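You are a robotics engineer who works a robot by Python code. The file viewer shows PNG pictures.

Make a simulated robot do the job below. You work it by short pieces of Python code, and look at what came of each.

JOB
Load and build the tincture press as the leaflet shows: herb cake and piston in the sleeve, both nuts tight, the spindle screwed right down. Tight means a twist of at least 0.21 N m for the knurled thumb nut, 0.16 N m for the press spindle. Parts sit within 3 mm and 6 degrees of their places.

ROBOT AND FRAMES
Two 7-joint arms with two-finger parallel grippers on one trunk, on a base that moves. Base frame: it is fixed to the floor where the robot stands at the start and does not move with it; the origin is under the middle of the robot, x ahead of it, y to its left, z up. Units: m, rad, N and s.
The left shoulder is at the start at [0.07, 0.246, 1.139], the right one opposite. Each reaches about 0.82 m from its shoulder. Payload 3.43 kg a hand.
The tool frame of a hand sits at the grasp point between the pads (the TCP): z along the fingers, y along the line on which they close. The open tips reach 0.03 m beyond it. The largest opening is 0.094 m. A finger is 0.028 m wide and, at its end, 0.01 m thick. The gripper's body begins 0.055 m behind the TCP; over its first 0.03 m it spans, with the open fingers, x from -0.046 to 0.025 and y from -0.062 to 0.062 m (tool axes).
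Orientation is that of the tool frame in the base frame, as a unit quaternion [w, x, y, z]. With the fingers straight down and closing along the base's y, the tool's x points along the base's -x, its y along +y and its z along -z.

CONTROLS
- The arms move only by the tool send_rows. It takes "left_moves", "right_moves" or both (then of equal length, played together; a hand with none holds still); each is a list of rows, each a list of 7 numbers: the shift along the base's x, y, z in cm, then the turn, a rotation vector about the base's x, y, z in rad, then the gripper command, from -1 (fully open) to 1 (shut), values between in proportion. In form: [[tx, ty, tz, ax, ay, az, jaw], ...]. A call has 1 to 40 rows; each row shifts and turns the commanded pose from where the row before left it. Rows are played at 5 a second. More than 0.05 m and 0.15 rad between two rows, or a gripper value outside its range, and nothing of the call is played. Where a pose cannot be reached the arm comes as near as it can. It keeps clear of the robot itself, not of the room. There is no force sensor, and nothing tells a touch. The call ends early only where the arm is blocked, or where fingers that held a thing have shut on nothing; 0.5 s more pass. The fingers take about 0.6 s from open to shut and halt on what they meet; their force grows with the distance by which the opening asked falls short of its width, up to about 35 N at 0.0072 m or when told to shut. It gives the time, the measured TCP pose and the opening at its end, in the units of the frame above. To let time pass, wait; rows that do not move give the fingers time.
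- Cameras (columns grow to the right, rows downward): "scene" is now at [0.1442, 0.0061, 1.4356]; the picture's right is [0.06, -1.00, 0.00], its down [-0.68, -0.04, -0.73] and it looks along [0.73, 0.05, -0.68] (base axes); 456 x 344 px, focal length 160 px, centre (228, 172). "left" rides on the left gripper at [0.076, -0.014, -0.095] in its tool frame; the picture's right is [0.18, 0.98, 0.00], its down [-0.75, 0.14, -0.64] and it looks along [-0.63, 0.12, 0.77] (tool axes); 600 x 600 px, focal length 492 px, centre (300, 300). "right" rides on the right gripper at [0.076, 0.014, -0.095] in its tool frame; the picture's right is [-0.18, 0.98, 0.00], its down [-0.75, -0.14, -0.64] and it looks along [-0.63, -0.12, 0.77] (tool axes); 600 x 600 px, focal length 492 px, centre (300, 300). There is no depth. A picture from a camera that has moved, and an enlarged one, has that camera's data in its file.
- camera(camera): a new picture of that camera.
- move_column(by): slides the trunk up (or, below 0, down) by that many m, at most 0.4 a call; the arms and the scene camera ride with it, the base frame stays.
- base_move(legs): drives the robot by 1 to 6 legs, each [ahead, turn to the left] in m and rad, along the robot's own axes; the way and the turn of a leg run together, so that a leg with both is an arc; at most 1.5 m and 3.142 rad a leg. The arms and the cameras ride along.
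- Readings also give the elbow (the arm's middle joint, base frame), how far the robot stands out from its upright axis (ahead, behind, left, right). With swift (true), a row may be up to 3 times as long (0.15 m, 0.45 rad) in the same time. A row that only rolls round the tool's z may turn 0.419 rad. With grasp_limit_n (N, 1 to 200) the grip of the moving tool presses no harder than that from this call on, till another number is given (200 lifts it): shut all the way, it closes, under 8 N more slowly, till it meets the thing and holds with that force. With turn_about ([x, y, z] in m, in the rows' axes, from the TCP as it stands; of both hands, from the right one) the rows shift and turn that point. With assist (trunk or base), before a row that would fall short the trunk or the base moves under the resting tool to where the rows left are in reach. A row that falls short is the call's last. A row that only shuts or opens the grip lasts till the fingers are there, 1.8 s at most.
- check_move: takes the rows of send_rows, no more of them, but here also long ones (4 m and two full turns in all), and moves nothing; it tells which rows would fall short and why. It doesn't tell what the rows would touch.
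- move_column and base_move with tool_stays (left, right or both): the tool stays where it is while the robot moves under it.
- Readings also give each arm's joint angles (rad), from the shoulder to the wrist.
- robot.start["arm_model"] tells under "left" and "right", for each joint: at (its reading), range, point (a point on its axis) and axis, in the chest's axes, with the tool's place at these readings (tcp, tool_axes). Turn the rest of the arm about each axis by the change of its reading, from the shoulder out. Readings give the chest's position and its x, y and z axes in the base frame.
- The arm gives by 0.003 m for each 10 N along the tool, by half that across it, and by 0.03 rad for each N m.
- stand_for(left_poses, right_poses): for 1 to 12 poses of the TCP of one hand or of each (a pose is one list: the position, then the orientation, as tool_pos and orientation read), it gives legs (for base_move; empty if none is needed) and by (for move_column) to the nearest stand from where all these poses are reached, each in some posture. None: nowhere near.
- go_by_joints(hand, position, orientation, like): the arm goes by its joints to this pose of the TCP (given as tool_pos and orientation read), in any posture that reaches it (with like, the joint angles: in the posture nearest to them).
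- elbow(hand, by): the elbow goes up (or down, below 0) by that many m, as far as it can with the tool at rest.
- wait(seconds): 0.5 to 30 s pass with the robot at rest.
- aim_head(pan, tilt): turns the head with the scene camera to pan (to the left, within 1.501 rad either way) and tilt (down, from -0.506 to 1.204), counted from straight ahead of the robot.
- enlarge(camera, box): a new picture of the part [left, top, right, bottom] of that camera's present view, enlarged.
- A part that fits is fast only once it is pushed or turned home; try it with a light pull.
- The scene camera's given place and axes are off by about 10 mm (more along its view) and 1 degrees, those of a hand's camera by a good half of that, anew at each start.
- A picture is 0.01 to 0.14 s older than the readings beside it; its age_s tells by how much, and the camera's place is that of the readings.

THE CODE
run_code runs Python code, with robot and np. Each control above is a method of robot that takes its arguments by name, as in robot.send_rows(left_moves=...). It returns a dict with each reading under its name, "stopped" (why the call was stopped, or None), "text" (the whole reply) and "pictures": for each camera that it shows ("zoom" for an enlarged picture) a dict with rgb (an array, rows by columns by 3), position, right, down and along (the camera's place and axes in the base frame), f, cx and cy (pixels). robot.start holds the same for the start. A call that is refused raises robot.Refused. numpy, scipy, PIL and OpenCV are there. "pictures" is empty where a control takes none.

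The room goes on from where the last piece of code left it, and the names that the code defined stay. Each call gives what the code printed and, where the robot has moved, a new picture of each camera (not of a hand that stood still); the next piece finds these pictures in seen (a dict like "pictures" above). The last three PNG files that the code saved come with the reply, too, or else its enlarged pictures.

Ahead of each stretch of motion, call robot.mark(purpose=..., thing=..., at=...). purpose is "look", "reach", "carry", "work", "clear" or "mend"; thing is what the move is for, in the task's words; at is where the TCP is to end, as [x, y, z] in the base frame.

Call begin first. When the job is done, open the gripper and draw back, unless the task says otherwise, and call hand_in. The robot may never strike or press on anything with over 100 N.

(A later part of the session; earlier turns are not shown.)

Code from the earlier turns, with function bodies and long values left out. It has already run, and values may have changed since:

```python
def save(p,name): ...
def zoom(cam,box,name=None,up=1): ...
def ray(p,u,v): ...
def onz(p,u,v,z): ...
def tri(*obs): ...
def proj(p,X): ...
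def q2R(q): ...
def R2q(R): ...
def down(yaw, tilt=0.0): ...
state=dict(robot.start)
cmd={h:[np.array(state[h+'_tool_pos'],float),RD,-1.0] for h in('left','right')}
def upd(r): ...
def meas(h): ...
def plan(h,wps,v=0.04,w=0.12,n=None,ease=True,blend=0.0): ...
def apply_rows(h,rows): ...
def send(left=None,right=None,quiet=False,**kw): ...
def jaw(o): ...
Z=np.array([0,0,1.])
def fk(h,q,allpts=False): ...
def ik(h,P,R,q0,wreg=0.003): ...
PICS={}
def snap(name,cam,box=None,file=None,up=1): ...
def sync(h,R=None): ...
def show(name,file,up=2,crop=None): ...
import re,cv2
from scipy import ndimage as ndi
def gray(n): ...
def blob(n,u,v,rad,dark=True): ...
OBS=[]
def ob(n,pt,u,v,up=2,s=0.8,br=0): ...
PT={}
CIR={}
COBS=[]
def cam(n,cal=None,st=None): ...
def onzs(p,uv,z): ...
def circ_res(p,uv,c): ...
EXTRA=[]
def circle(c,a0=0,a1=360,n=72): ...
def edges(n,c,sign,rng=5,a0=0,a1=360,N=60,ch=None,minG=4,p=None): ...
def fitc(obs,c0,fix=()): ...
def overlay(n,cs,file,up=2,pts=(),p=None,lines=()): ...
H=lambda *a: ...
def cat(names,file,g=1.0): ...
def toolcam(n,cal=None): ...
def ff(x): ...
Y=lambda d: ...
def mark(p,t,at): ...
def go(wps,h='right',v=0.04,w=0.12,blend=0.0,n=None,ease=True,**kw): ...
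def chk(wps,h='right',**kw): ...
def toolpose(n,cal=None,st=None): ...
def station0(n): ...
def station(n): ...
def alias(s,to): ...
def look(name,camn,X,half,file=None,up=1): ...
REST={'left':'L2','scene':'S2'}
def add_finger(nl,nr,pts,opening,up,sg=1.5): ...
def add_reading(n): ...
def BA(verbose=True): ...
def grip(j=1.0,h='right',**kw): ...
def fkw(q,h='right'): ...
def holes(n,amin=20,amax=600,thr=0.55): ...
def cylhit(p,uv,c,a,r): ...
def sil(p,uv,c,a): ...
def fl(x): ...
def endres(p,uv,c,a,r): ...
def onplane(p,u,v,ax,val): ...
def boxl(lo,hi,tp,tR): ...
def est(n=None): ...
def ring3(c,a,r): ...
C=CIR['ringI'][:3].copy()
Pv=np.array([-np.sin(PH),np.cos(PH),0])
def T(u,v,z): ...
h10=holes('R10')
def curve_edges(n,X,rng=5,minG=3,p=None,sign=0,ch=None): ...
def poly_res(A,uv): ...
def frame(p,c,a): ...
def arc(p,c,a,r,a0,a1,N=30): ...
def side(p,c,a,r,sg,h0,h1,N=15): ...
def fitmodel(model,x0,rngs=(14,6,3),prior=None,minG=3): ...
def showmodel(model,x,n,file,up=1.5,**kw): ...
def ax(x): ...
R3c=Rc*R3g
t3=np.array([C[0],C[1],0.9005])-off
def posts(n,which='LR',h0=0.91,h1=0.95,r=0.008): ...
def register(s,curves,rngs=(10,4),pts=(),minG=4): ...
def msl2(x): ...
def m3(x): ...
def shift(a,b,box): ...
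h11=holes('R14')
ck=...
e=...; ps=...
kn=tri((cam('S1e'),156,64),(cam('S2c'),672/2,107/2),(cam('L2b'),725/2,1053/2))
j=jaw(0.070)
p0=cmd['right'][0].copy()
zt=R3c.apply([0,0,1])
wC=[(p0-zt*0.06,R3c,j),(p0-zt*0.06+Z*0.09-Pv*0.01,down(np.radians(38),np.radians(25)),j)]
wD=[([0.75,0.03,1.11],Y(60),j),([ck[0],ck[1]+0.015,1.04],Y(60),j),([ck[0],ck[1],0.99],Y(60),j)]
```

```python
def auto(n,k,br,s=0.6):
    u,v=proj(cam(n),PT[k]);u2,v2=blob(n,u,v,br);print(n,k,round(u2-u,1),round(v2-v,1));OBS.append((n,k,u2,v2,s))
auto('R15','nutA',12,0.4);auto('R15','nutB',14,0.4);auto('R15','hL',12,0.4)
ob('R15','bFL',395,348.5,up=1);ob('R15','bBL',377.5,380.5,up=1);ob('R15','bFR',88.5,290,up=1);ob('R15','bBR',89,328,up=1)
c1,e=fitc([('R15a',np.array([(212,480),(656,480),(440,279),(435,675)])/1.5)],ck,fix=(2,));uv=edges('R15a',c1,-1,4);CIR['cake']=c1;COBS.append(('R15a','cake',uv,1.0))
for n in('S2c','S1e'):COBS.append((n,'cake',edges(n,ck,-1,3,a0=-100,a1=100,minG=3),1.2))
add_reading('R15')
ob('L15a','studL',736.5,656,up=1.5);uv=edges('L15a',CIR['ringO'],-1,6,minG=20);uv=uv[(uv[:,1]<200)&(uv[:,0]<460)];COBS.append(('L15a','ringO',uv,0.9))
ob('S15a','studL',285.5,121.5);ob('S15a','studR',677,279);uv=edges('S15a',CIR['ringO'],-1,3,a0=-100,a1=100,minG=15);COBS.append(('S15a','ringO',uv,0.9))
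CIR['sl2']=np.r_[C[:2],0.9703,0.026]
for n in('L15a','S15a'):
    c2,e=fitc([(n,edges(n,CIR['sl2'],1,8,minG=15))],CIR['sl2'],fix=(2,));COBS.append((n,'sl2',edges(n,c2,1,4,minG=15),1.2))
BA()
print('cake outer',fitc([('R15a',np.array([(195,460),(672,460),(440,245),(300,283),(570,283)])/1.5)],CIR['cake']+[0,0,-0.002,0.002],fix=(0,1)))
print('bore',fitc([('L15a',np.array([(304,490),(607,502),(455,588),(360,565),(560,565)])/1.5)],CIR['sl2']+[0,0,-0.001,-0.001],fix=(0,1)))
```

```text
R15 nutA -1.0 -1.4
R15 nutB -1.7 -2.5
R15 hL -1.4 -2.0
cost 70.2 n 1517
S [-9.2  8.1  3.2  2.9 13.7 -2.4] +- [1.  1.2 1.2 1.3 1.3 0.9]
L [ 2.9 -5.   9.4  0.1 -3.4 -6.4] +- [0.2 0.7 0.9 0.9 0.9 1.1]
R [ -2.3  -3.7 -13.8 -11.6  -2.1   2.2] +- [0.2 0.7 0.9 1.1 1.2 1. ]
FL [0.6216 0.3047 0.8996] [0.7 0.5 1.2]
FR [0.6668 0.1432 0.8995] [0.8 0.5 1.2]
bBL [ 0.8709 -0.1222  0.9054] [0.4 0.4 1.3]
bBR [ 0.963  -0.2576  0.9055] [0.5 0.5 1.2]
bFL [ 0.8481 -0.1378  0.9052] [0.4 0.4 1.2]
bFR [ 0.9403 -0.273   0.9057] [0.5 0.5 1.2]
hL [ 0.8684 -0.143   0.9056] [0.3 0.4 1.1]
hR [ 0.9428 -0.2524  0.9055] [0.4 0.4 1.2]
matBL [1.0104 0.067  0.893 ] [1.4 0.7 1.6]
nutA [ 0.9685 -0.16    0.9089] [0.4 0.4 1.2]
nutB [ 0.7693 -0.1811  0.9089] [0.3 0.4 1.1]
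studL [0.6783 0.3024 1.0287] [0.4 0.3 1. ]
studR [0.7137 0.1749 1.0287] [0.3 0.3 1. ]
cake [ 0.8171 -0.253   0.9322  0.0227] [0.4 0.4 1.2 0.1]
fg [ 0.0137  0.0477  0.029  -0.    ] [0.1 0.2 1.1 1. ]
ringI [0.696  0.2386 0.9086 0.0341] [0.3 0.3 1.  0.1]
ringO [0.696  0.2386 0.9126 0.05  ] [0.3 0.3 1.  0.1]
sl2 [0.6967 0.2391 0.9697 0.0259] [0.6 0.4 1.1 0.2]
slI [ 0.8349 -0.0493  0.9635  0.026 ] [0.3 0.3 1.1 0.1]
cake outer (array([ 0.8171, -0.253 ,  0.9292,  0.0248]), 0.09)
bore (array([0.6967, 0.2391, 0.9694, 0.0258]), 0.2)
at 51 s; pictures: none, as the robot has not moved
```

```python
ck=CIR['cake'].copy();print(cmd['right'][0],toolpose('R15')[0])
g=np.array([ck[0],ck[1],ck[2]+0.029-0.012])
mark('reach','herb cake',g)
go([(g+[0.0004,0.0002,-0.0006],Y(60),jaw(0.064))],v=0.018)
jc=jaw(0.0448);grip(jc)
look('R16a','right',ck[:3]-Z*0.01,125,'a.png',1.5)
def pts_auto(n,ks):
    out=[]
    for k,br in ks:
        u,v=proj(cam(n),PT[k]);uv=np.array(blob(n,u,v,br));print(k,(uv-[u,v]).round(1));out.append((n,PT[k],uv))
    return out
tp,tR=toolpose('R16');c1,e=fitc([('R16a',edges('R16a',ck,-1,10))],ck,fix=(3,));c1,e=fitc([('R16a',edges('R16a',c1,-1,4))],c1,fix=(3,));print(tp,c1,e,c1[:3]-tp)
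```

```text
[ 0.8156 -0.2528  0.99  ] [ 0.8152 -0.2534  0.992 ]
right t 52.7 pos [ 0.8181 -0.2525  0.9462] err mm [ 0.6  0.3 -2.4] rot err [-0.      0.      0.0018] open 0.0644 q [2.494, 2.293, 0.737, 2.166, -1.218, -2.318, 0.548]
right t 53.5 pos [ 0.8178 -0.2512  0.9475] err mm [ 0.3  1.6 -1.1] rot err [-0.      0.      0.0018] open 0.0477 q [2.494, 2.292, 0.738, 2.166, -1.215, -2.318, 0.548]
[ 0.8187 -0.2535  0.9473] [ 0.8173 -0.2555  0.9373  0.0227] 1.03 [-0.0014 -0.002  -0.01  ]
at 54 s; pictures: scene, right, a.png
```

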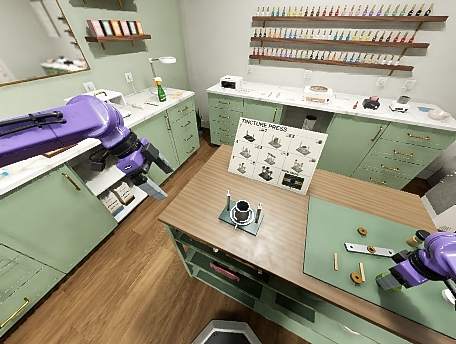

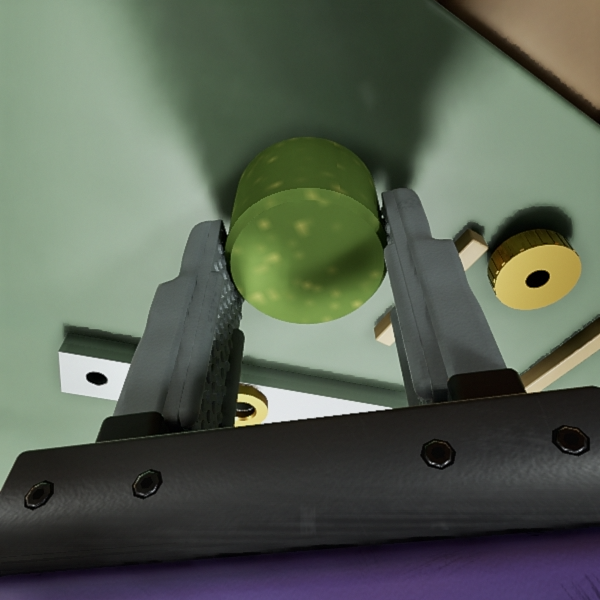

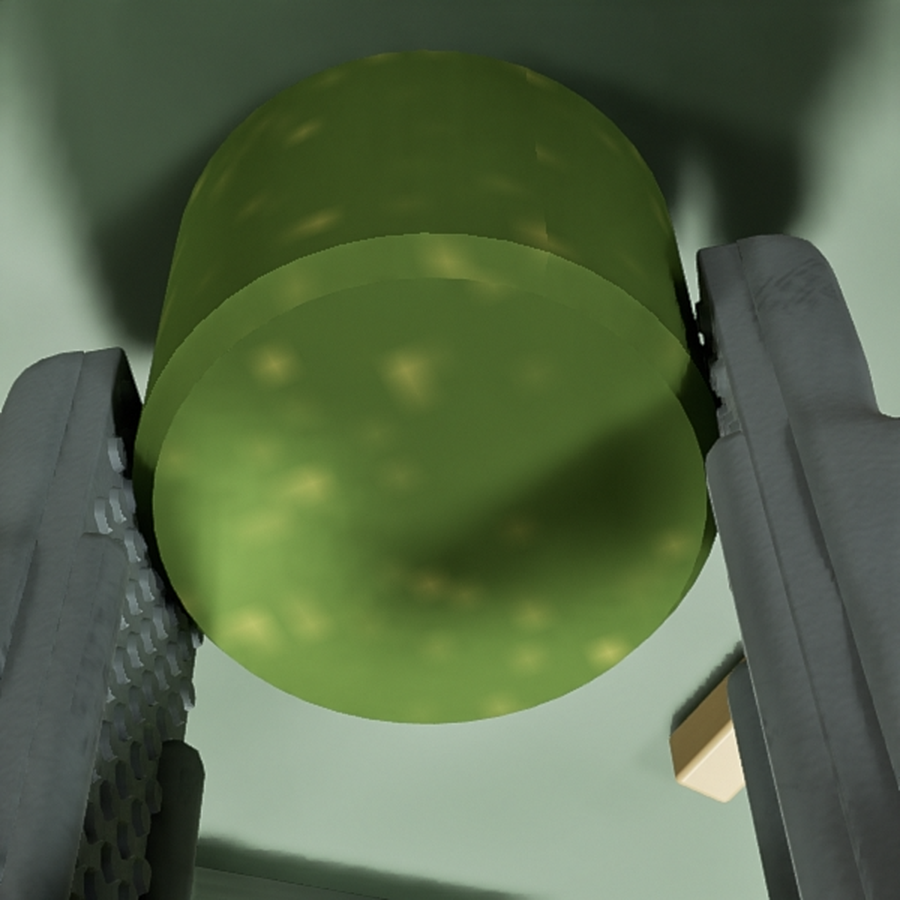

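```python
def fit_tool(n,uv,r,z0,fixz=False):
    """circle square to the tool axis, in the tool frame"""
    return fitc([(toolcam(n),uv)],[0,0,z0,r],fix=(2,) if fixz else (3,))
uvc=np.array([(153,500),(707,490),(430,278),(430,723),(250,672),(620,662)])/1.5
print(fit_tool('R16a',uvc,ck[3],0.015),fit_tool('R16a',uvc,ck[3],0.0151,True))
ct=fit_tool('R16a',uvc,ck[3],0.0151,True)[0];off=Y(60).apply(ct[:3]);print(off)
S2c=CIR['sl2'][:3].copy();Hc=0.0395
tin=S2c+Z*Hc-off     # TCP where the cake's bottom is level with the rim
p0=cmd['right'][0].copy()
w=[(p0+Z*0.045,Y(60),jc),([0.775,-0.05,1.02],Y(60),jc),([0.735,0.09,1.11],Y(60),jc),([tin[0],tin[1],1.11],Y(60),jc),(tin+Z*0.012,Y(60),jc)]
mark('carry','herb cake',tin-Z*0.022)
rows=plan('right',w,v=0.028,blend=0.025)+[[0,0,-0.35,0,0,0,jc],[0,0,-0.15,0,0,0,jc]]
print(robot.check_move(right_moves=rows)['text'])
send(right=rows)
look('R17a','right',S2c+Z*0.025,125);look('L17a','left',S2c+Z*0.025,60)
overlay('R17a',[CIR['sl2']],'a.png',1.5);overlay('L17a',[CIR['sl2']],'b.png',1.5,pts=[PT['studL']]);print(toolpose('R17')[0],tin)
```

```text
(array([ 0.0011, -0.0001,  0.0142,  0.0227]), 0.16) (array([ 0.0004, -0.0002,  0.0151,  0.0229]), 0.16)
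[ 0.     -0.0004 -0.0151]
every row is in reach
right t 59.3 pos [0.697  0.241  1.0301] err mm [ 0.3  1.4 -1.2] rot err [-0.001   0.0017  0.0018] open 0.0477 q [2.066, 0.176, 0.925, 1.447, -0.576, -1.368, 1.004]
[0.6968 0.2406 1.0309] [0.6967 0.2396 1.0243]
at 59 s; pictures: scene, right, a.png, b.png
```

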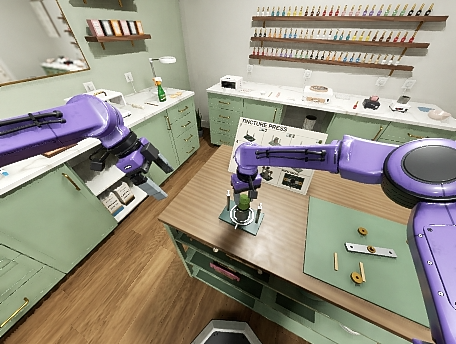

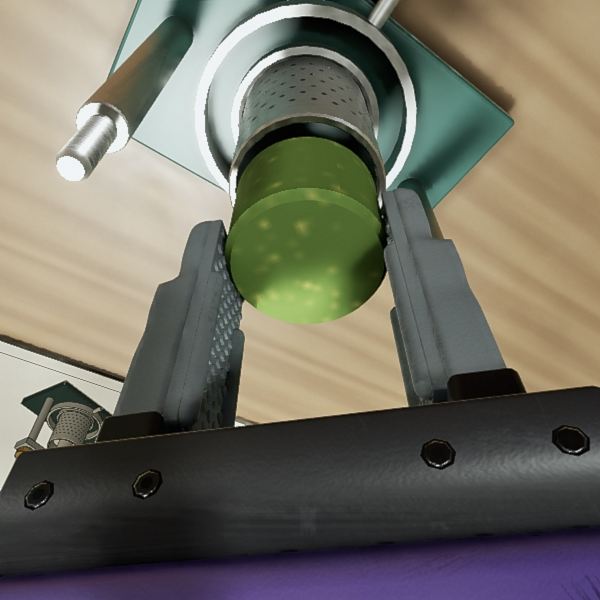

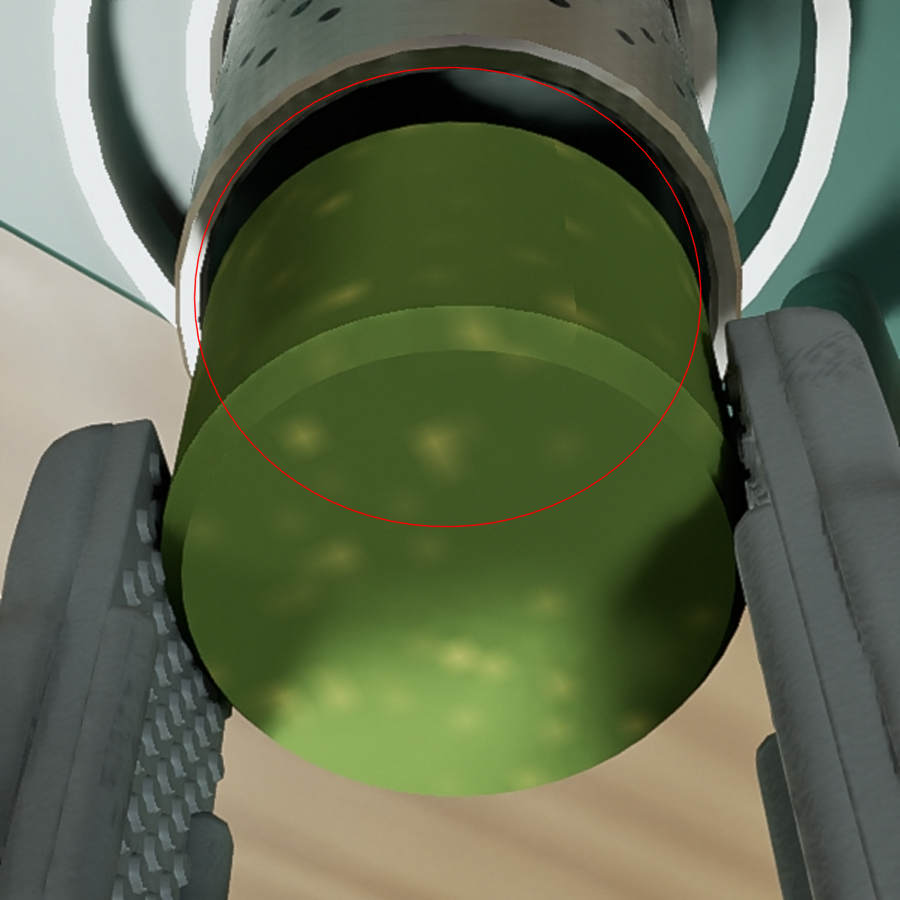

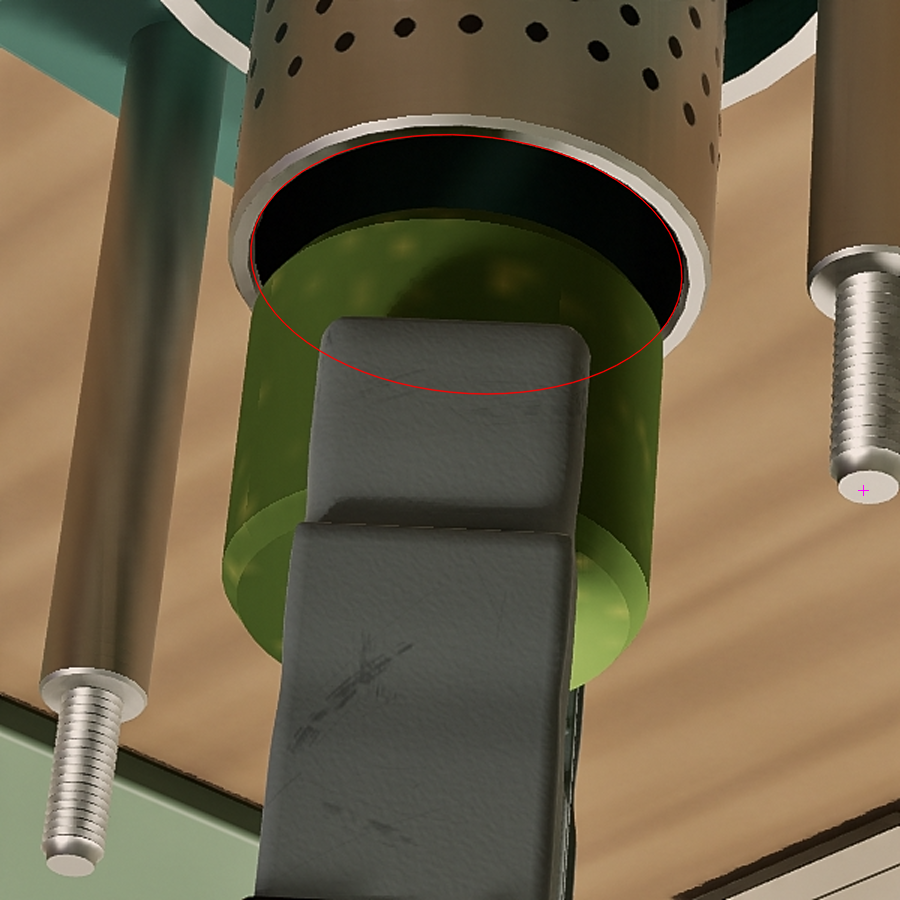

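```python
def whiteblob(n,u,v,rad):
    g=gray(n);u0,v0=int(u),int(v);a=max(0,v0-rad);b=max(0,u0-rad);w=g[a:v0+rad+1,b:u0+rad+1];c=np.median(w[v0-a-2:v0-a+3,u0-b-2:u0-b+3])
    m=ndi.binary_opening(np.abs(w-c)<7,iterations=2);lab,_=ndi.label(m);yy,xx=np.nonzero(lab==lab[v0-a,u0-b]);return xx.mean()+b+.5,yy.mean()+a+.5
look('R17b','right',PT['studR'],50,'a.png',1)
ob('L17a','studL',869,487,up=1.5);ob('L17a','studR',70.5,866,up=1.5)
ob('R17','studR',70.5,168.5,up=1,s=0.6)
for k in('ringO','ringI'):
    uv=edges('R17',CIR[k],-1,4,a0=-90,a1=90,minG=15);COBS.append(('R17',k,uv,0.5))
COBS.append(('R17a','sl2',np.array([(201,300),(450,68),(711,290),(300,121),(620,128)])/1.5,1.5))
add_reading('R17');BA(['studL','studR','sl2','ringO'])
tp,tR=toolpose('R17');print('tcp',tp,'cake - mouth',tp+tR@ct[:3]-Z*Hc-CIR['sl2'][:3])
def mc(x):
    pl=cam('L17a');pr=cam('R17a');return [('L17a',side(pl,x,Z,0.0249,s,0.004,0.034)) for s in(1,-1)]+[('L17a',arc(pl,x+Z*0.003,Z,0.0249,-70,70)),('R17a',arc(pr,x+Z*0.003,Z,0.0249,-80,80)),('R17a',arc(pr,x+Z*Hc,Z,0.0229,110,250))]
x=fitmodel(mc,tp+tR@ct[:3]-Z*Hc,rngs=(6,3));print(x-CIR['sl2'][:3])
```

```text
cost 78.4 n 1628
S [-9.5  8.1  2.8  2.9 13.8 -2.4] +- [1.  1.2 1.1 1.3 1.3 0.8]
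L [ 2.9 -4.9  9.1  0.3 -3.5 -6.4] +- [0.2 0.7 0.8 0.9 0.8 1. ]
R [ -2.4  -3.6 -14.1 -11.3  -1.8   2.2] +- [0.2 0.7 0.8 1.  1.1 1. ]
studL [0.678  0.3027 1.0287] [0.3 0.3 0.9]
studR [0.7136 0.1752 1.0288] [0.3 0.2 0.9]
ringO [0.6959 0.2389 0.9126 0.0501] [0.3 0.2 0.9 0.1]
sl2 [0.6964 0.2394 0.9698 0.0259] [0.3 0.3 1.  0.1]
tcp [0.697  0.2404 1.0306] cake - mouth [0.0006 0.0005 0.0062]
fit [0.6963 0.239  0.9774] med res 0.43 pts [15, 0, 24, 30, 30]
[-0.0001 -0.0004  0.0075]
at 59 s; pictures: a.png
```

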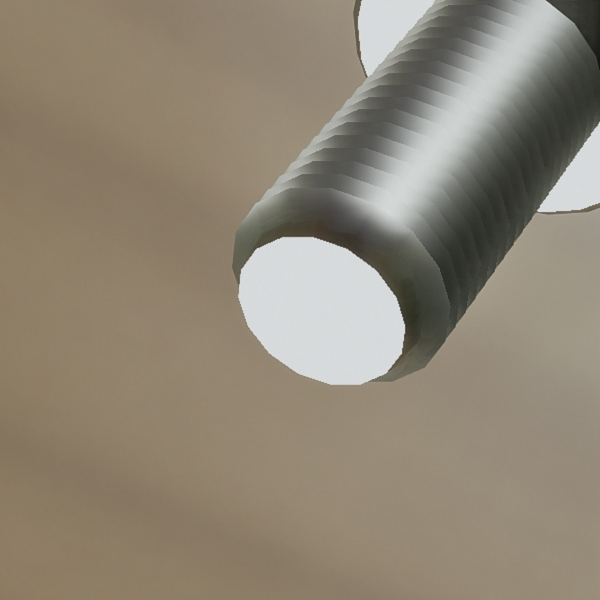

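```python
OBS[:]=[o for o in OBS if not(o[0]=='R17' and o[1]=='studR')];ob('R17b','studR',*whiteblob('R17b',320,310,110),up=1,s=2)
def dz(steps,j,dxy=(0,0),**kw):
    rows=[[0,0,s/10,0,0,0,j] for s in steps];rows[0][0]=float(dxy[0]*100);rows[0][1]=float(dxy[1]*100);return send(right=rows,**kw)
dz([-3,-3,-3,-3,-4,-4,-4,-3,-1.8],jc,(-0.0002,0))
look('R18a','right',S2c+Z*0.005,135,'a.png',1.2);look('L18a','left',S2c+Z*0.015,60,'b.png',1.2);print(toolpose('R18')[0])
```

```text
right t 61.6 pos [0.6967 0.2412 1.0021] err mm [ 0.2  1.6 -0.4] rot err [ 0.     -0.      0.0018] open 0.0477 q [2.026, 0.157, 0.895, 1.447, -0.62, -1.3, 0.991]
[0.6958 0.2392 1.0029]
at 62 s; pictures: scene, right, a.png, b.png
```

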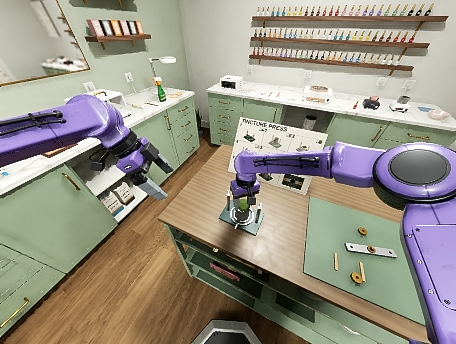

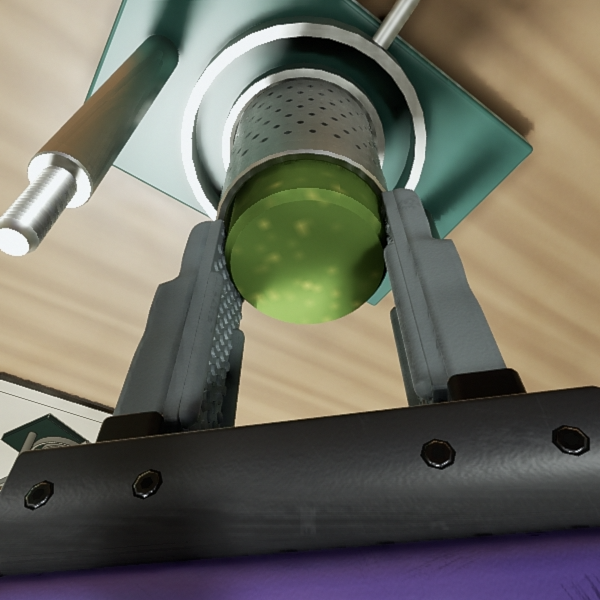

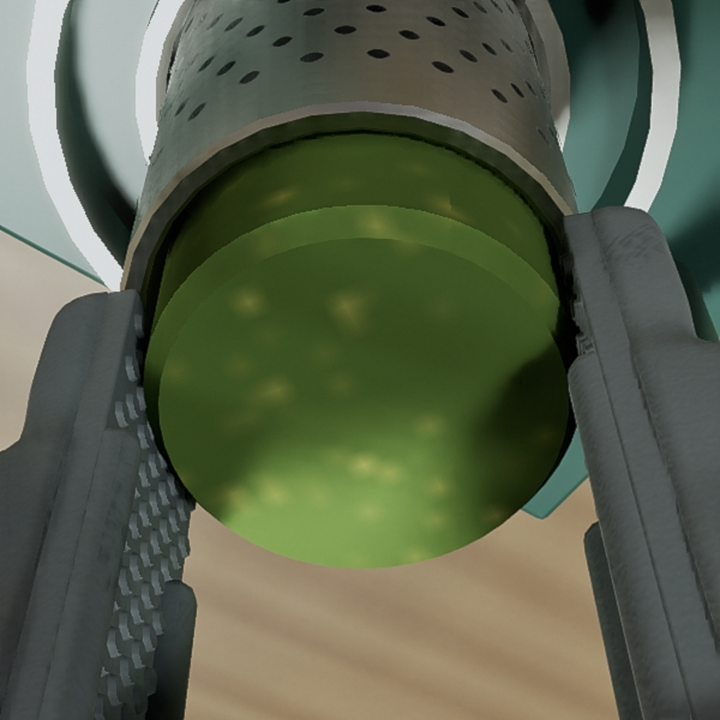

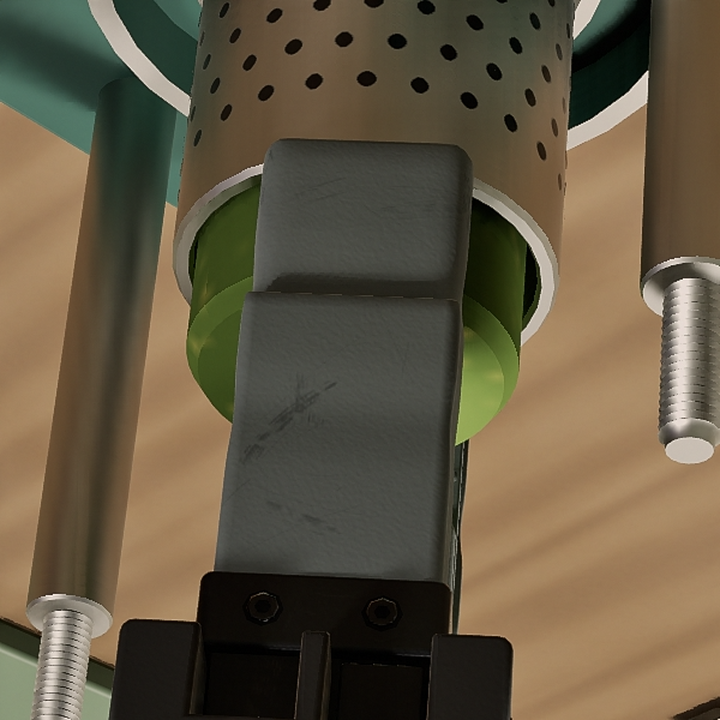

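```python
j=jaw(0.056);p0=cmd['right'][0].copy()
mark('clear','herb cake',p0+Z*0.08)
grip(j)
look('R19a','right',S2c,135,'a.png',1.2)
w=[(p0+Z*0.085,Y(60),j),([0.75,0.07,1.087],Y(55),jaw(0.05)),([ps[0]-0.005,ps[1]+0.015,1.04],Y(35),jaw(0.045)),([ps[0],ps[1],0.998],Y(35),jaw(0.045))]
chk(w,v=0.04,blend=0.02)
```

```text
right t 62.1 pos [0.6948 0.2398 1.0025] err mm [-1.7  0.2  0. ] rot err [ 0.     -0.      0.0018] open 0.0561 q [2.028, 0.157, 0.894, 1.45, -0.621, -1.299, 0.993]
22 every row is in reach
at 62 s; pictures: scene, right, a.png
```

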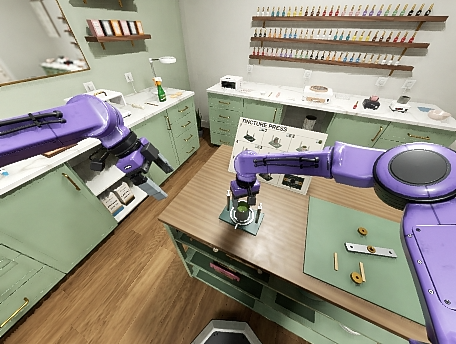

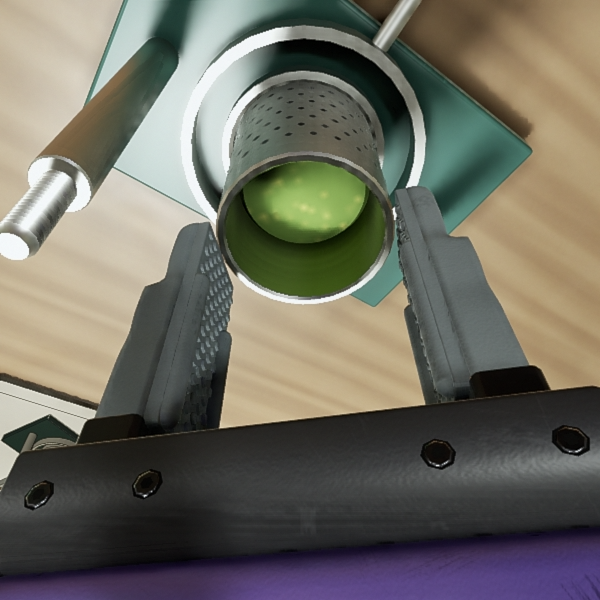

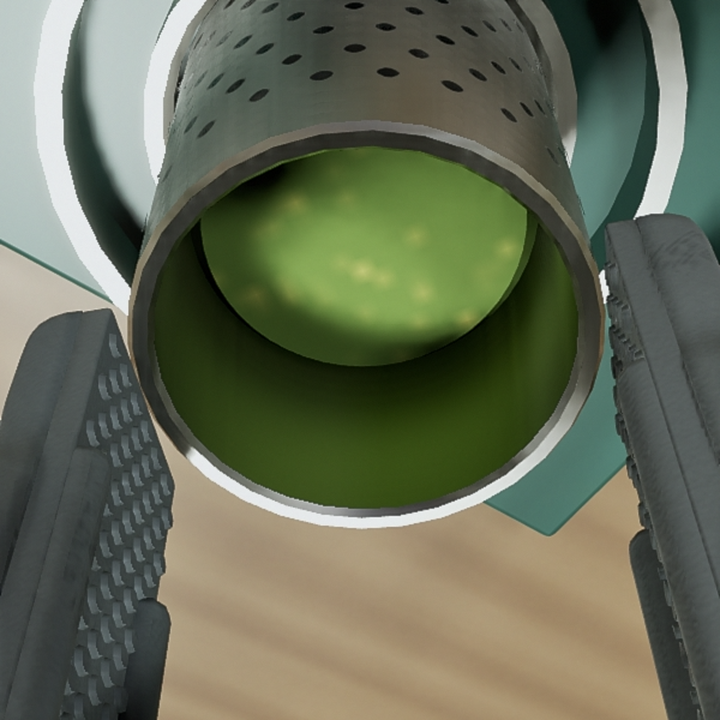

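```python
print('cake top',fitc([('R19a',np.array([(202,230),(527,220),(360,366),(250,322),(470,330)])/1.2)],[*C[:2],0.94,0.0228],fix=(3,)))
mark('reach','piston',[ps[0],ps[1],0.96])
go(w,v=0.04,blend=0.02);print('elbow',state['right_elbow'])
look('R20a','right',ps[:3]-Z*0.025,105,'a.png',1.5);print(toolpose('R20')[0])
look('L20a','left',C+Z*0.06,85);look('S20a','scene',C+Z*0.04,28,'c.png',2)
```

```text
cake top (array([0.6957, 0.239 , 0.9385, 0.0228]), 0.3)
right t 67.1 pos [ 0.9132 -0.4114  0.9946] err mm [ 2.   2.2 -3.4] rot err [ 0.0012 -0.0038  0.0029] open 0.0466 q [2.546, 2.166, 1.016, 1.632, -1.134, -2.419, 0.538]
elbow [0.5933, -0.4578, 1.0944]
[ 0.9124 -0.4121  0.9965]
at 67 s; pictures: scene, right, a.png, c.png
```

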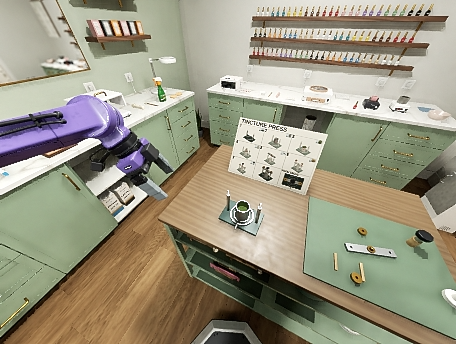

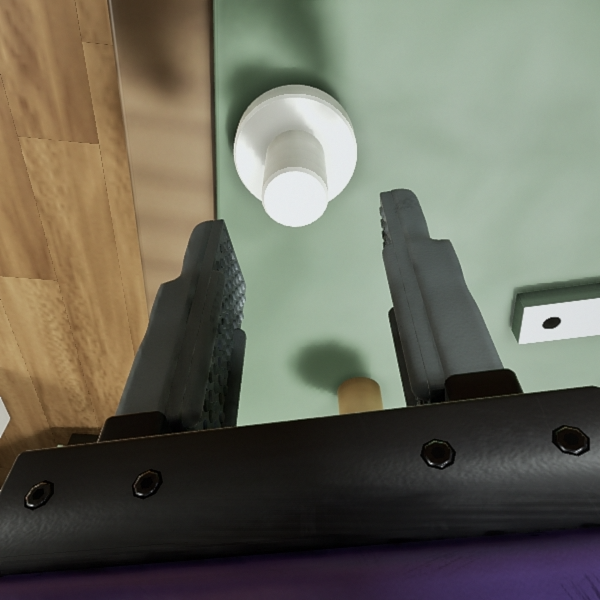

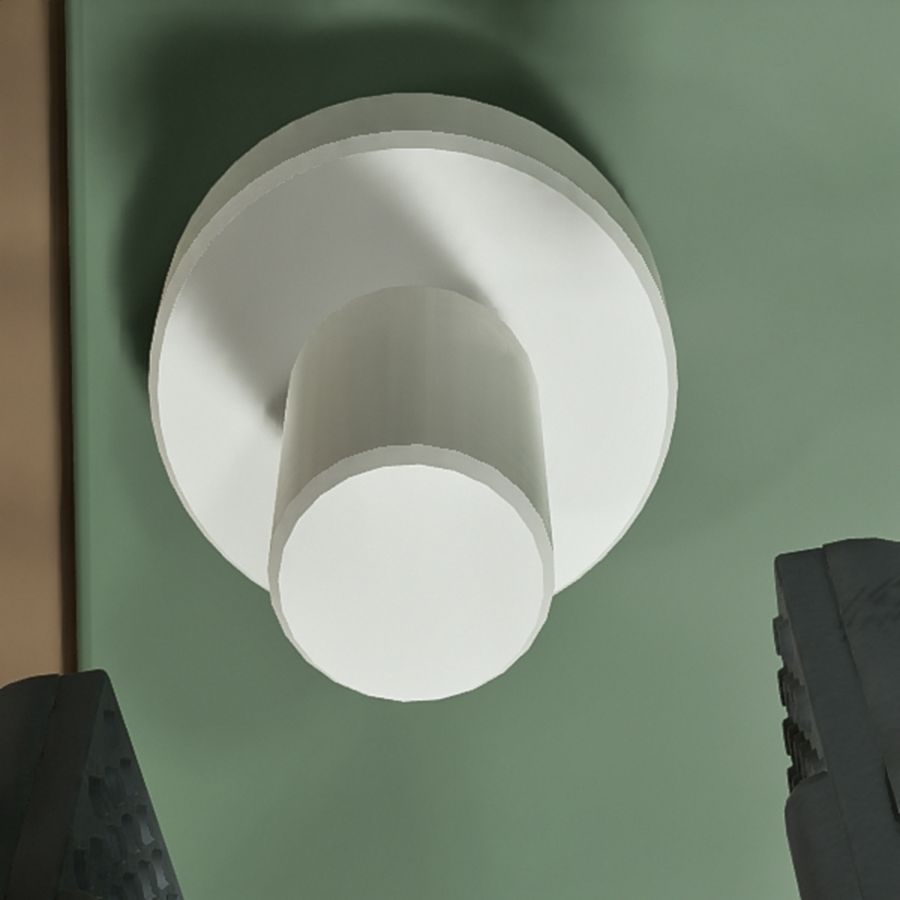

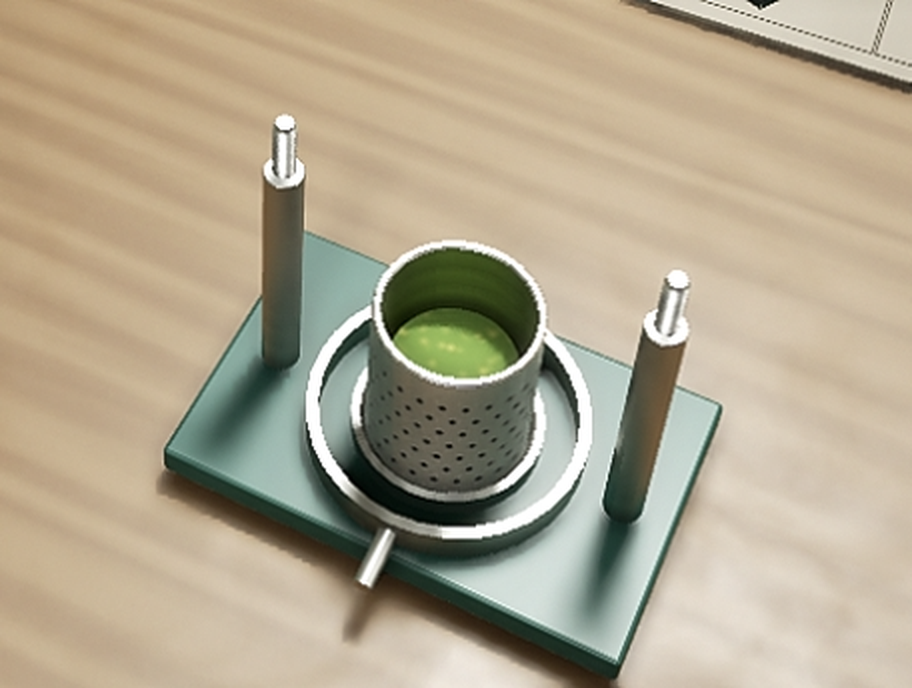

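```python
auto('R20','hR',13,0.4);ob('R20','bFR',525,307,up=1);ob('R20','bBR',519.5,344,up=1);add_reading('R20')
c1,e=fitc([('R20a',np.array([(279,583),(544,583),(412,464),(410,702)])/1.5)],ps,fix=(2,));CIR['pT']=c1;COBS.append(('R20a','pT',edges('R20a',c1,-1,3),1.0))
c2,e=fitc([('R20a',np.array([(158,385),(669,385),(412,148),(230,560),(600,558)])/1.5)],[*c1[:2],0.905,0.024],fix=(0,1));CIR['pD']=c2;COBS.append(('R20a','pD',edges('R20a',c2,-1,3,a0=-130,a1=130,minG=2),1.0))
COBS.append(('L2b','pT',H((157,864),(130,876),(105,841),(146,853)),1.5));COBS.append(('S1e','pT',np.array([(311,161.),(322,164),(301,163.5)]),1.2))
EXTRA.append(lambda pt,ci,cal:(ci['pT'][:2]-ci['pD'][:2])/1e-4)
ob('S20a','studL',285,121.5);ob('S20a','studR',676.5,279);COBS.append(('S20a','ringO',edges('S20a',CIR['ringO'],-1,3,a0=-100,a1=100,minG=15),0.9))
ob('L20a','studL',*whiteblob('L20a',*proj(cam('L20a'),PT['studL']),25),up=1);uv=edges('L20a',CIR['ringO'],-1,6,minG=20);uv=uv[(uv[:,1]<160)&(uv[:,0]<460)];COBS.append(('L20a','ringO',uv,0.9))
CIR['sl3']=CIR['sl2'].copy()
for n in('L20a','S20a'):
    c2,e=fitc([(n,edges(n,CIR['sl2'],1,8,minG=15))],CIR['sl2'],fix=(2,));COBS.append((n,'sl3',edges(n,c2,1,4,minG=15),1.2))
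ob('R19','studR',*whiteblob('R19',14,246,24),up=1,s=0.8);COBS.append(('R19','ringO',edges('R19',CIR['ringO'],-1,4,a0=-90,a1=90,minG=15),0.5));add_reading('R19')
COBS.append(('R19a','sl3',np.array([(148,325),(586,325),(365,146),(365,516),(192,450),(530,455)])/1.2,1.5))
EXTRA.append(lambda pt,ci,cal:(ci['sl3'][2:]-ci['sl2'][2:])/2e-4)
BA(['pT','pD','sl2','sl3','ringO','hR','hL','studL','studR'])
print('stem',fitc([('R20a',np.array([(268,570),(554,570),(412,444)])/1.5)],CIR['pT']-[0,0,0.001,0],fix=(0,1)),'disc',fitc([('R20a',np.array([(149,378),(678,378),(412,130)])/1.5)],CIR['pD']-[0,0,0.001,0],fix=(0,1)))
print(cmd['right'][0],toolpose('R20')[0])
```

```text
R20 hR 2.5 0.6
cost 113.2 n 2042
S [-9.4  8.   3.2  3.  13.5 -2.3] +- [0.9 1.1 1.  1.3 1.3 0.8]
L [ 2.9 -4.9  9.3  0.1 -3.7 -6.3] +- [0.2 0.7 0.8 0.8 0.8 1. ]
R [ -2.4  -3.5 -13.8 -11.2  -1.3   2.5] +- [0.2 0.7 0.8 0.9 1.1 0.8]
hL [ 0.8683 -0.1428  0.9058] [0.3 0.3 1.1]
hR [ 0.9426 -0.252   0.9058] [0.3 0.4 1. ]
studL [0.6781 0.3026 1.0289] [0.3 0.2 0.9]
studR [0.7136 0.1753 1.0289] [0.2 0.2 0.9]
pD [ 0.9139 -0.4162  0.907   0.0246] [0.5 0.4 1.3 0.1]
pT [ 0.9139 -0.4162  0.941   0.0112] [0.5 0.3 1.2 0.1]
ringO [0.6959 0.2388 0.9129 0.05  ] [0.2 0.2 0.9 0.1]
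sl2 [0.6964 0.2394 0.9702 0.026 ] [0.3 0.3 0.9 0.1]
sl3 [0.6955 0.2389 0.9703 0.0263] [0.3 0.3 0.9 0.1]
  bigc L20a sl3 1.83
stem (array([ 0.9139, -0.4162,  0.9391,  0.0121]), 0.38) disc (array([ 0.9139, -0.4162,  0.9048,  0.0256]), 0.05)
[ 0.9112 -0.4136  0.998 ] [ 0.9128 -0.412   0.9957]
at 67 s; pictures: none, as the robot has not moved
```

```python
pT=CIR['pT'].copy();g=np.array([pT[0],pT[1],0.957])
mark('reach','piston',g)
j=jaw(0.04)
rows=plan('right',[(g+Z*0.02,Y(35),j),(g+Z*0.003,Y(35),j)],v=0.016)+[[0,0,-0.3,0,0,0,j]]
send(right=rows)
jp=jaw(0.0175);grip(jp)
look('R21a','right',pT[:3]-Z*0.02,115,'a.png',1.5);print(toolpose('R21')[0])
```

```text
right t 68.5 pos [ 0.9134 -0.4155  0.9564] err mm [-0.5  0.7 -0.6] rot err [ 0.0012 -0.0038  0.0029] open 0.0407 q [2.566, 2.211, 0.949, 1.599, -1.276, -2.283, 0.408]
right t 69.6 pos [ 0.9135 -0.4155  0.9563] err mm [-0.4  0.7 -0.7] rot err [ 0.0012 -0.0038  0.0029] open 0.0231 q [2.566, 2.211, 0.948, 1.599, -1.278, -2.281, 0.408]
[ 0.9144 -0.4166  0.9565]
at 70 s; pictures: scene, right, a.png
```

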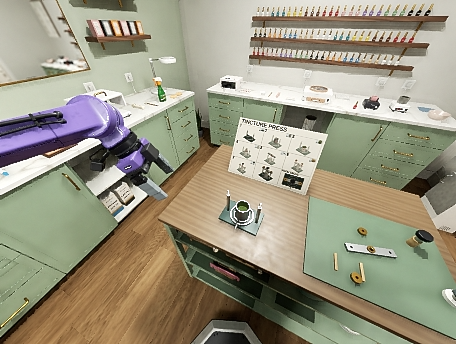

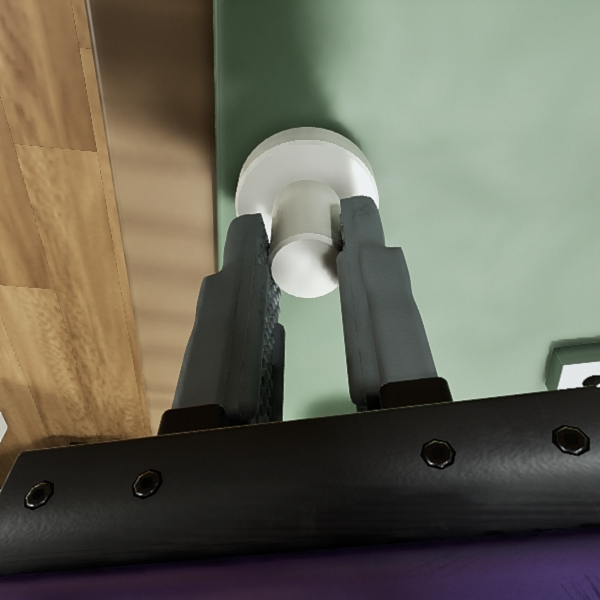

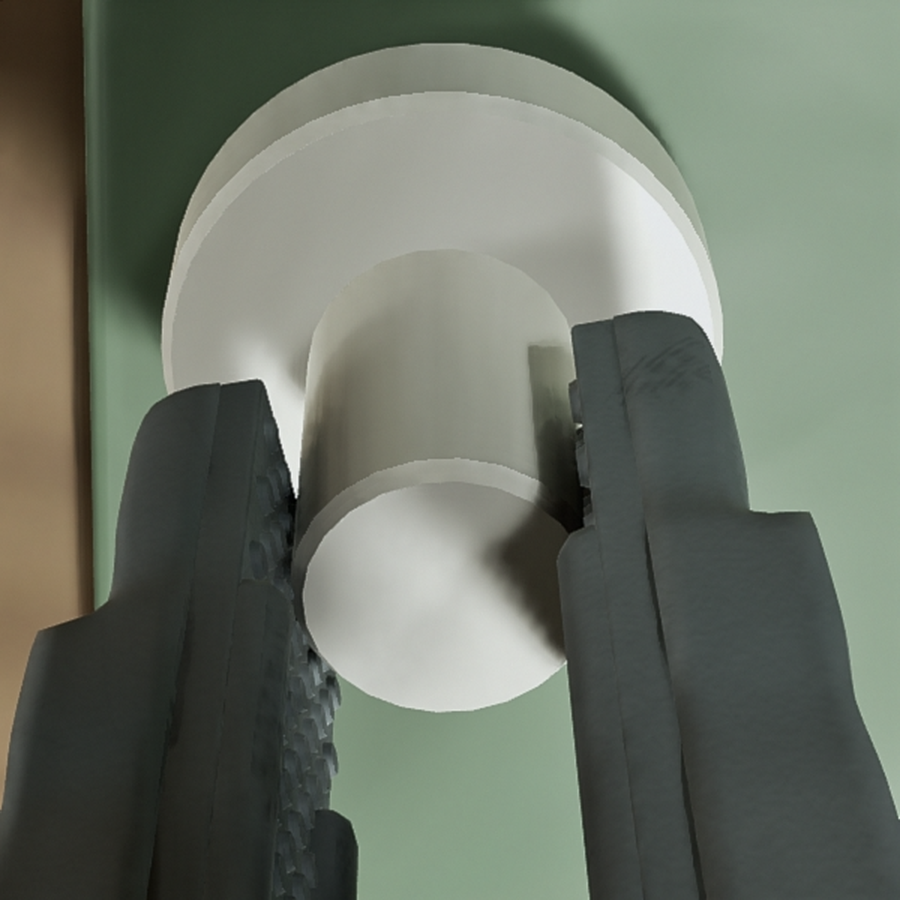

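```python
pt_=fit_tool('R21a',np.array([(303,598),(442,482),(442,712),(345,680),(540,680)])/1.5,0.0112,0.0155,True);pd_=fit_tool('R21a',np.array([(162,340),(723,335),(442,92),(260,150),(625,150)])/1.5,0.0256,0.0517,True);print(pt_,pd_)
off=Y(60).apply([pd_[0][0],pd_[0][1],0.0635]);M=CIR['sl3'][:3].copy();tin=M-off;print(tin)
p0=cmd['right'][0].copy()
w=[(p0+Z*0.045,Y(35),jp),([0.785,-0.05,1.03],Y(50),jp),([0.74,0.09,1.118],Y(58),jp),([tin[0],tin[1],1.118],Y(60),jp),(tin+Z*0.014,Y(60),jp)]
mark('carry','piston',tin-Z*0.031)
rows=plan('right',w,v=0.03,blend=0.025)+[[0,0,-0.55,0,0,0,jp],[0,0,-0.25,0,0,0,jp]]
t=robot.check_move(right_moves=rows)['text'];print(len(rows),t)
if t.startswith('every'):
    send(right=rows)
    look('R22a','right',M+Z*0.015,105);look('L22a','left',M+Z*0.025,62);look('R22b','right',PT['studR'],50)
    overlay('R22a',[CIR['sl3']],'a.png',1.5);overlay('L22a',[CIR['sl3']],'b.png',1.5,pts=[PT['studL']]);print(toolpose('R22')[0],tin)
```

```text
(array([-0.0006, -0.0004,  0.0155,  0.011 ]), 0.62) (array([-0.0007, -0.0002,  0.0517,  0.0255]), 0.32)
[0.695  0.2384 1.0338]
31 every row is in reach
right t 76.3 pos [0.6932 0.2408 1.0401] err mm [-1.8  2.4  0.3] rot err [ 0.001  -0.0017  0.0018] open 0.0231 q [2.021, 0.223, 1.021, 1.459, -0.639, -1.449, 1.077]
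[0.6932 0.2394 1.0387] [0.695  0.2384 1.0338]
at 76 s; pictures: scene, right, a.png, b.png
```

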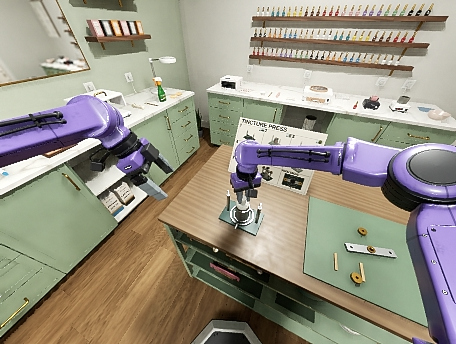

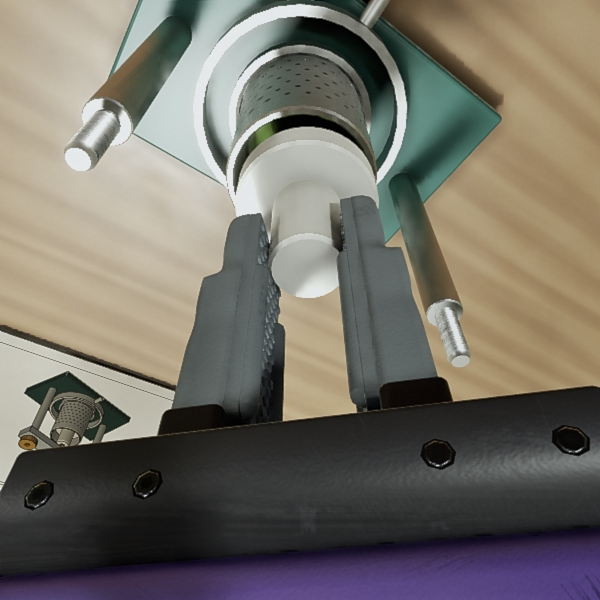

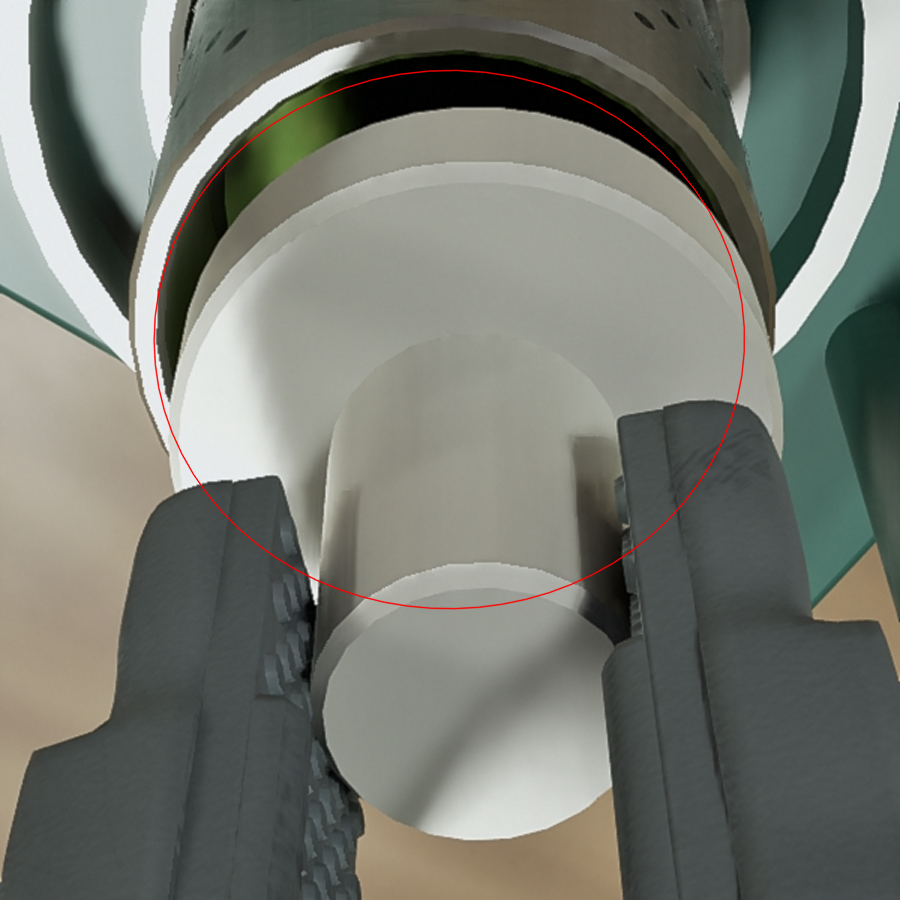

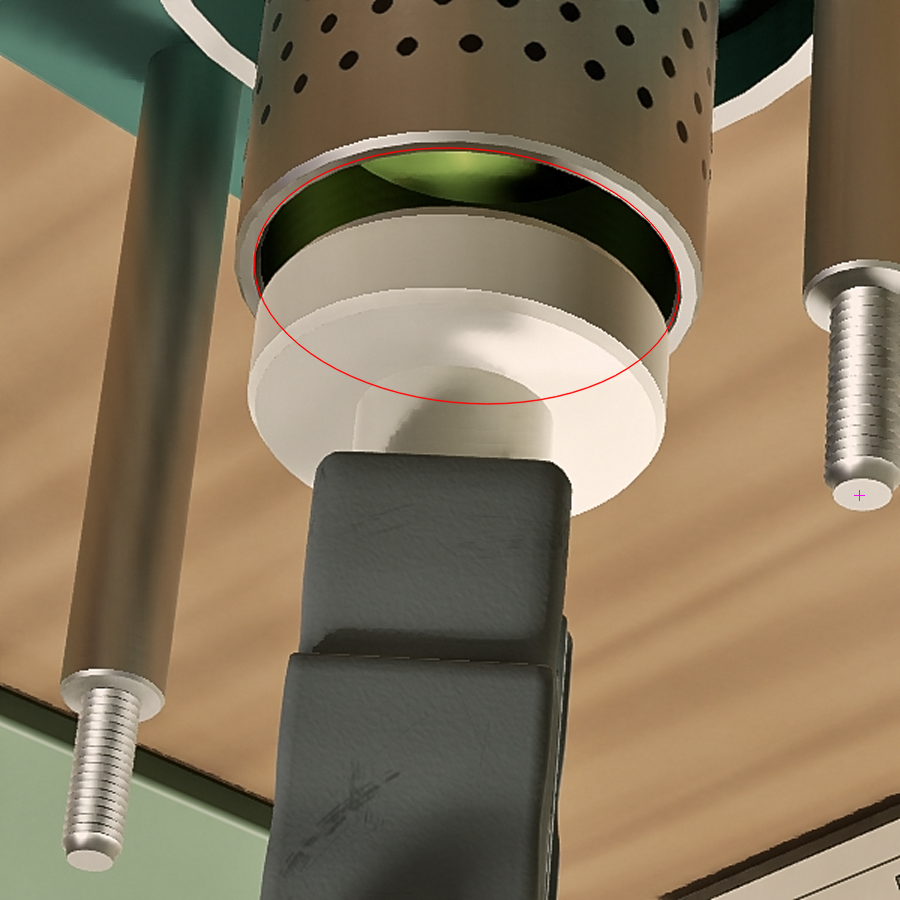

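```python
look('R22c','right',PT['studL'],50)
def full2zoom(n,u,v):
    s=PICS[station0(n)];p=PICS[n];k=p['f']/s['f'];return (u-s['cx'])*k+p['cx'],(v-s['cy'])*k+p['cy']
def obw(n,k,u,v,rad,s=1.0):
    uv=whiteblob(n,u,v,rad);print(n,k,np.round(uv,1),np.round([u,v],1));OBS.append((n,k,uv[0],uv[1],s))
obw('R22b','studR',*full2zoom('R22b',78,159),110,2);obw('R22c','studL',*full2zoom('R22c',460,361),80,2)
obw('L22a','studL',862/1.5,494/1.5,26);obw('L22a','studR',90/1.5,860/1.5,22)
for k in('ringO','ringI'):COBS.append(('R22',k,edges('R22',CIR[k],-1,5,a0=-90,a1=90,minG=15),0.5))
COBS.append(('R22a','sl3',np.array([(157,320),(190,203),(270,106),(450,50),(660,138),(735,245)])/1.5,1.5))
add_reading('R22');BA(['studL','studR','sl3','ringO'])
tp,tR=toolpose('R22');pb=tp+tR@[pd_[0][0],pd_[0][1],0.0635];print('tcp',tp,'cmd',cmd['right'][0],'piston - mouth',pb-CIR['sl3'][:3])
def mp(x):
    pl=cam('L22a');pr=cam('R22a');return [('L22a',arc(pl,x[:3]+Z*0.0118,Z,x[3],-115,115)),('R22a',arc(pr,x[:3]+Z*0.0118,Z,x[3],-90,90))]
x=fitmodel(mp,np.r_[pb,0.0255],rngs=(5,3));print(x[:3]-CIR['sl3'][:3])
showmodel(mp,x,'L22a','a.png')
```

```text
R22b studR [311.9 261.5] [312. 258.]
R22c studL [299.  266.7] [294. 264.]
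L22a studL [574.7 330. ] [574.7 329.3]
L22a studR [ 60.1 574.4] [ 60.  573.3]
cost 128.2 n 2158
S [-9.5  8.   3.1  3.  13.6 -2.5] +- [0.9 1.1 1.  1.3 1.3 0.8]
L [ 3.  -4.8  9.2  0.4 -3.9 -6.5] +- [0.2 0.6 0.8 0.8 0.8 0.9]
R [ -2.5  -3.3 -13.9 -10.8  -1.1   2.4] +- [0.2 0.7 0.7 0.8 1.  0.8]
studL [0.6779 0.3026 1.0289] [0.2 0.2 0.9]
studR [0.7135 0.1753 1.029 ] [0.2 0.2 0.9]
ringO [0.6957 0.2388 0.913  0.05  ] [0.2 0.2 0.9 0.1]
sl3 [0.6954 0.2389 0.9703 0.0263] [0.3 0.2 0.9 0.1]
  bigc L20a sl3 1.84
  bigc R19a sl3 2.29
tcp [0.6937 0.24   1.0402] cmd [0.695  0.2384 1.0398] piston - mouth [-0.0011  0.0018  0.0064]
fit [0.6938 0.24   0.9785 0.0253] med res 0.26 pts [15, 30]
[-0.0016  0.0011  0.0082]
at 76 s; pictures: a.png
```

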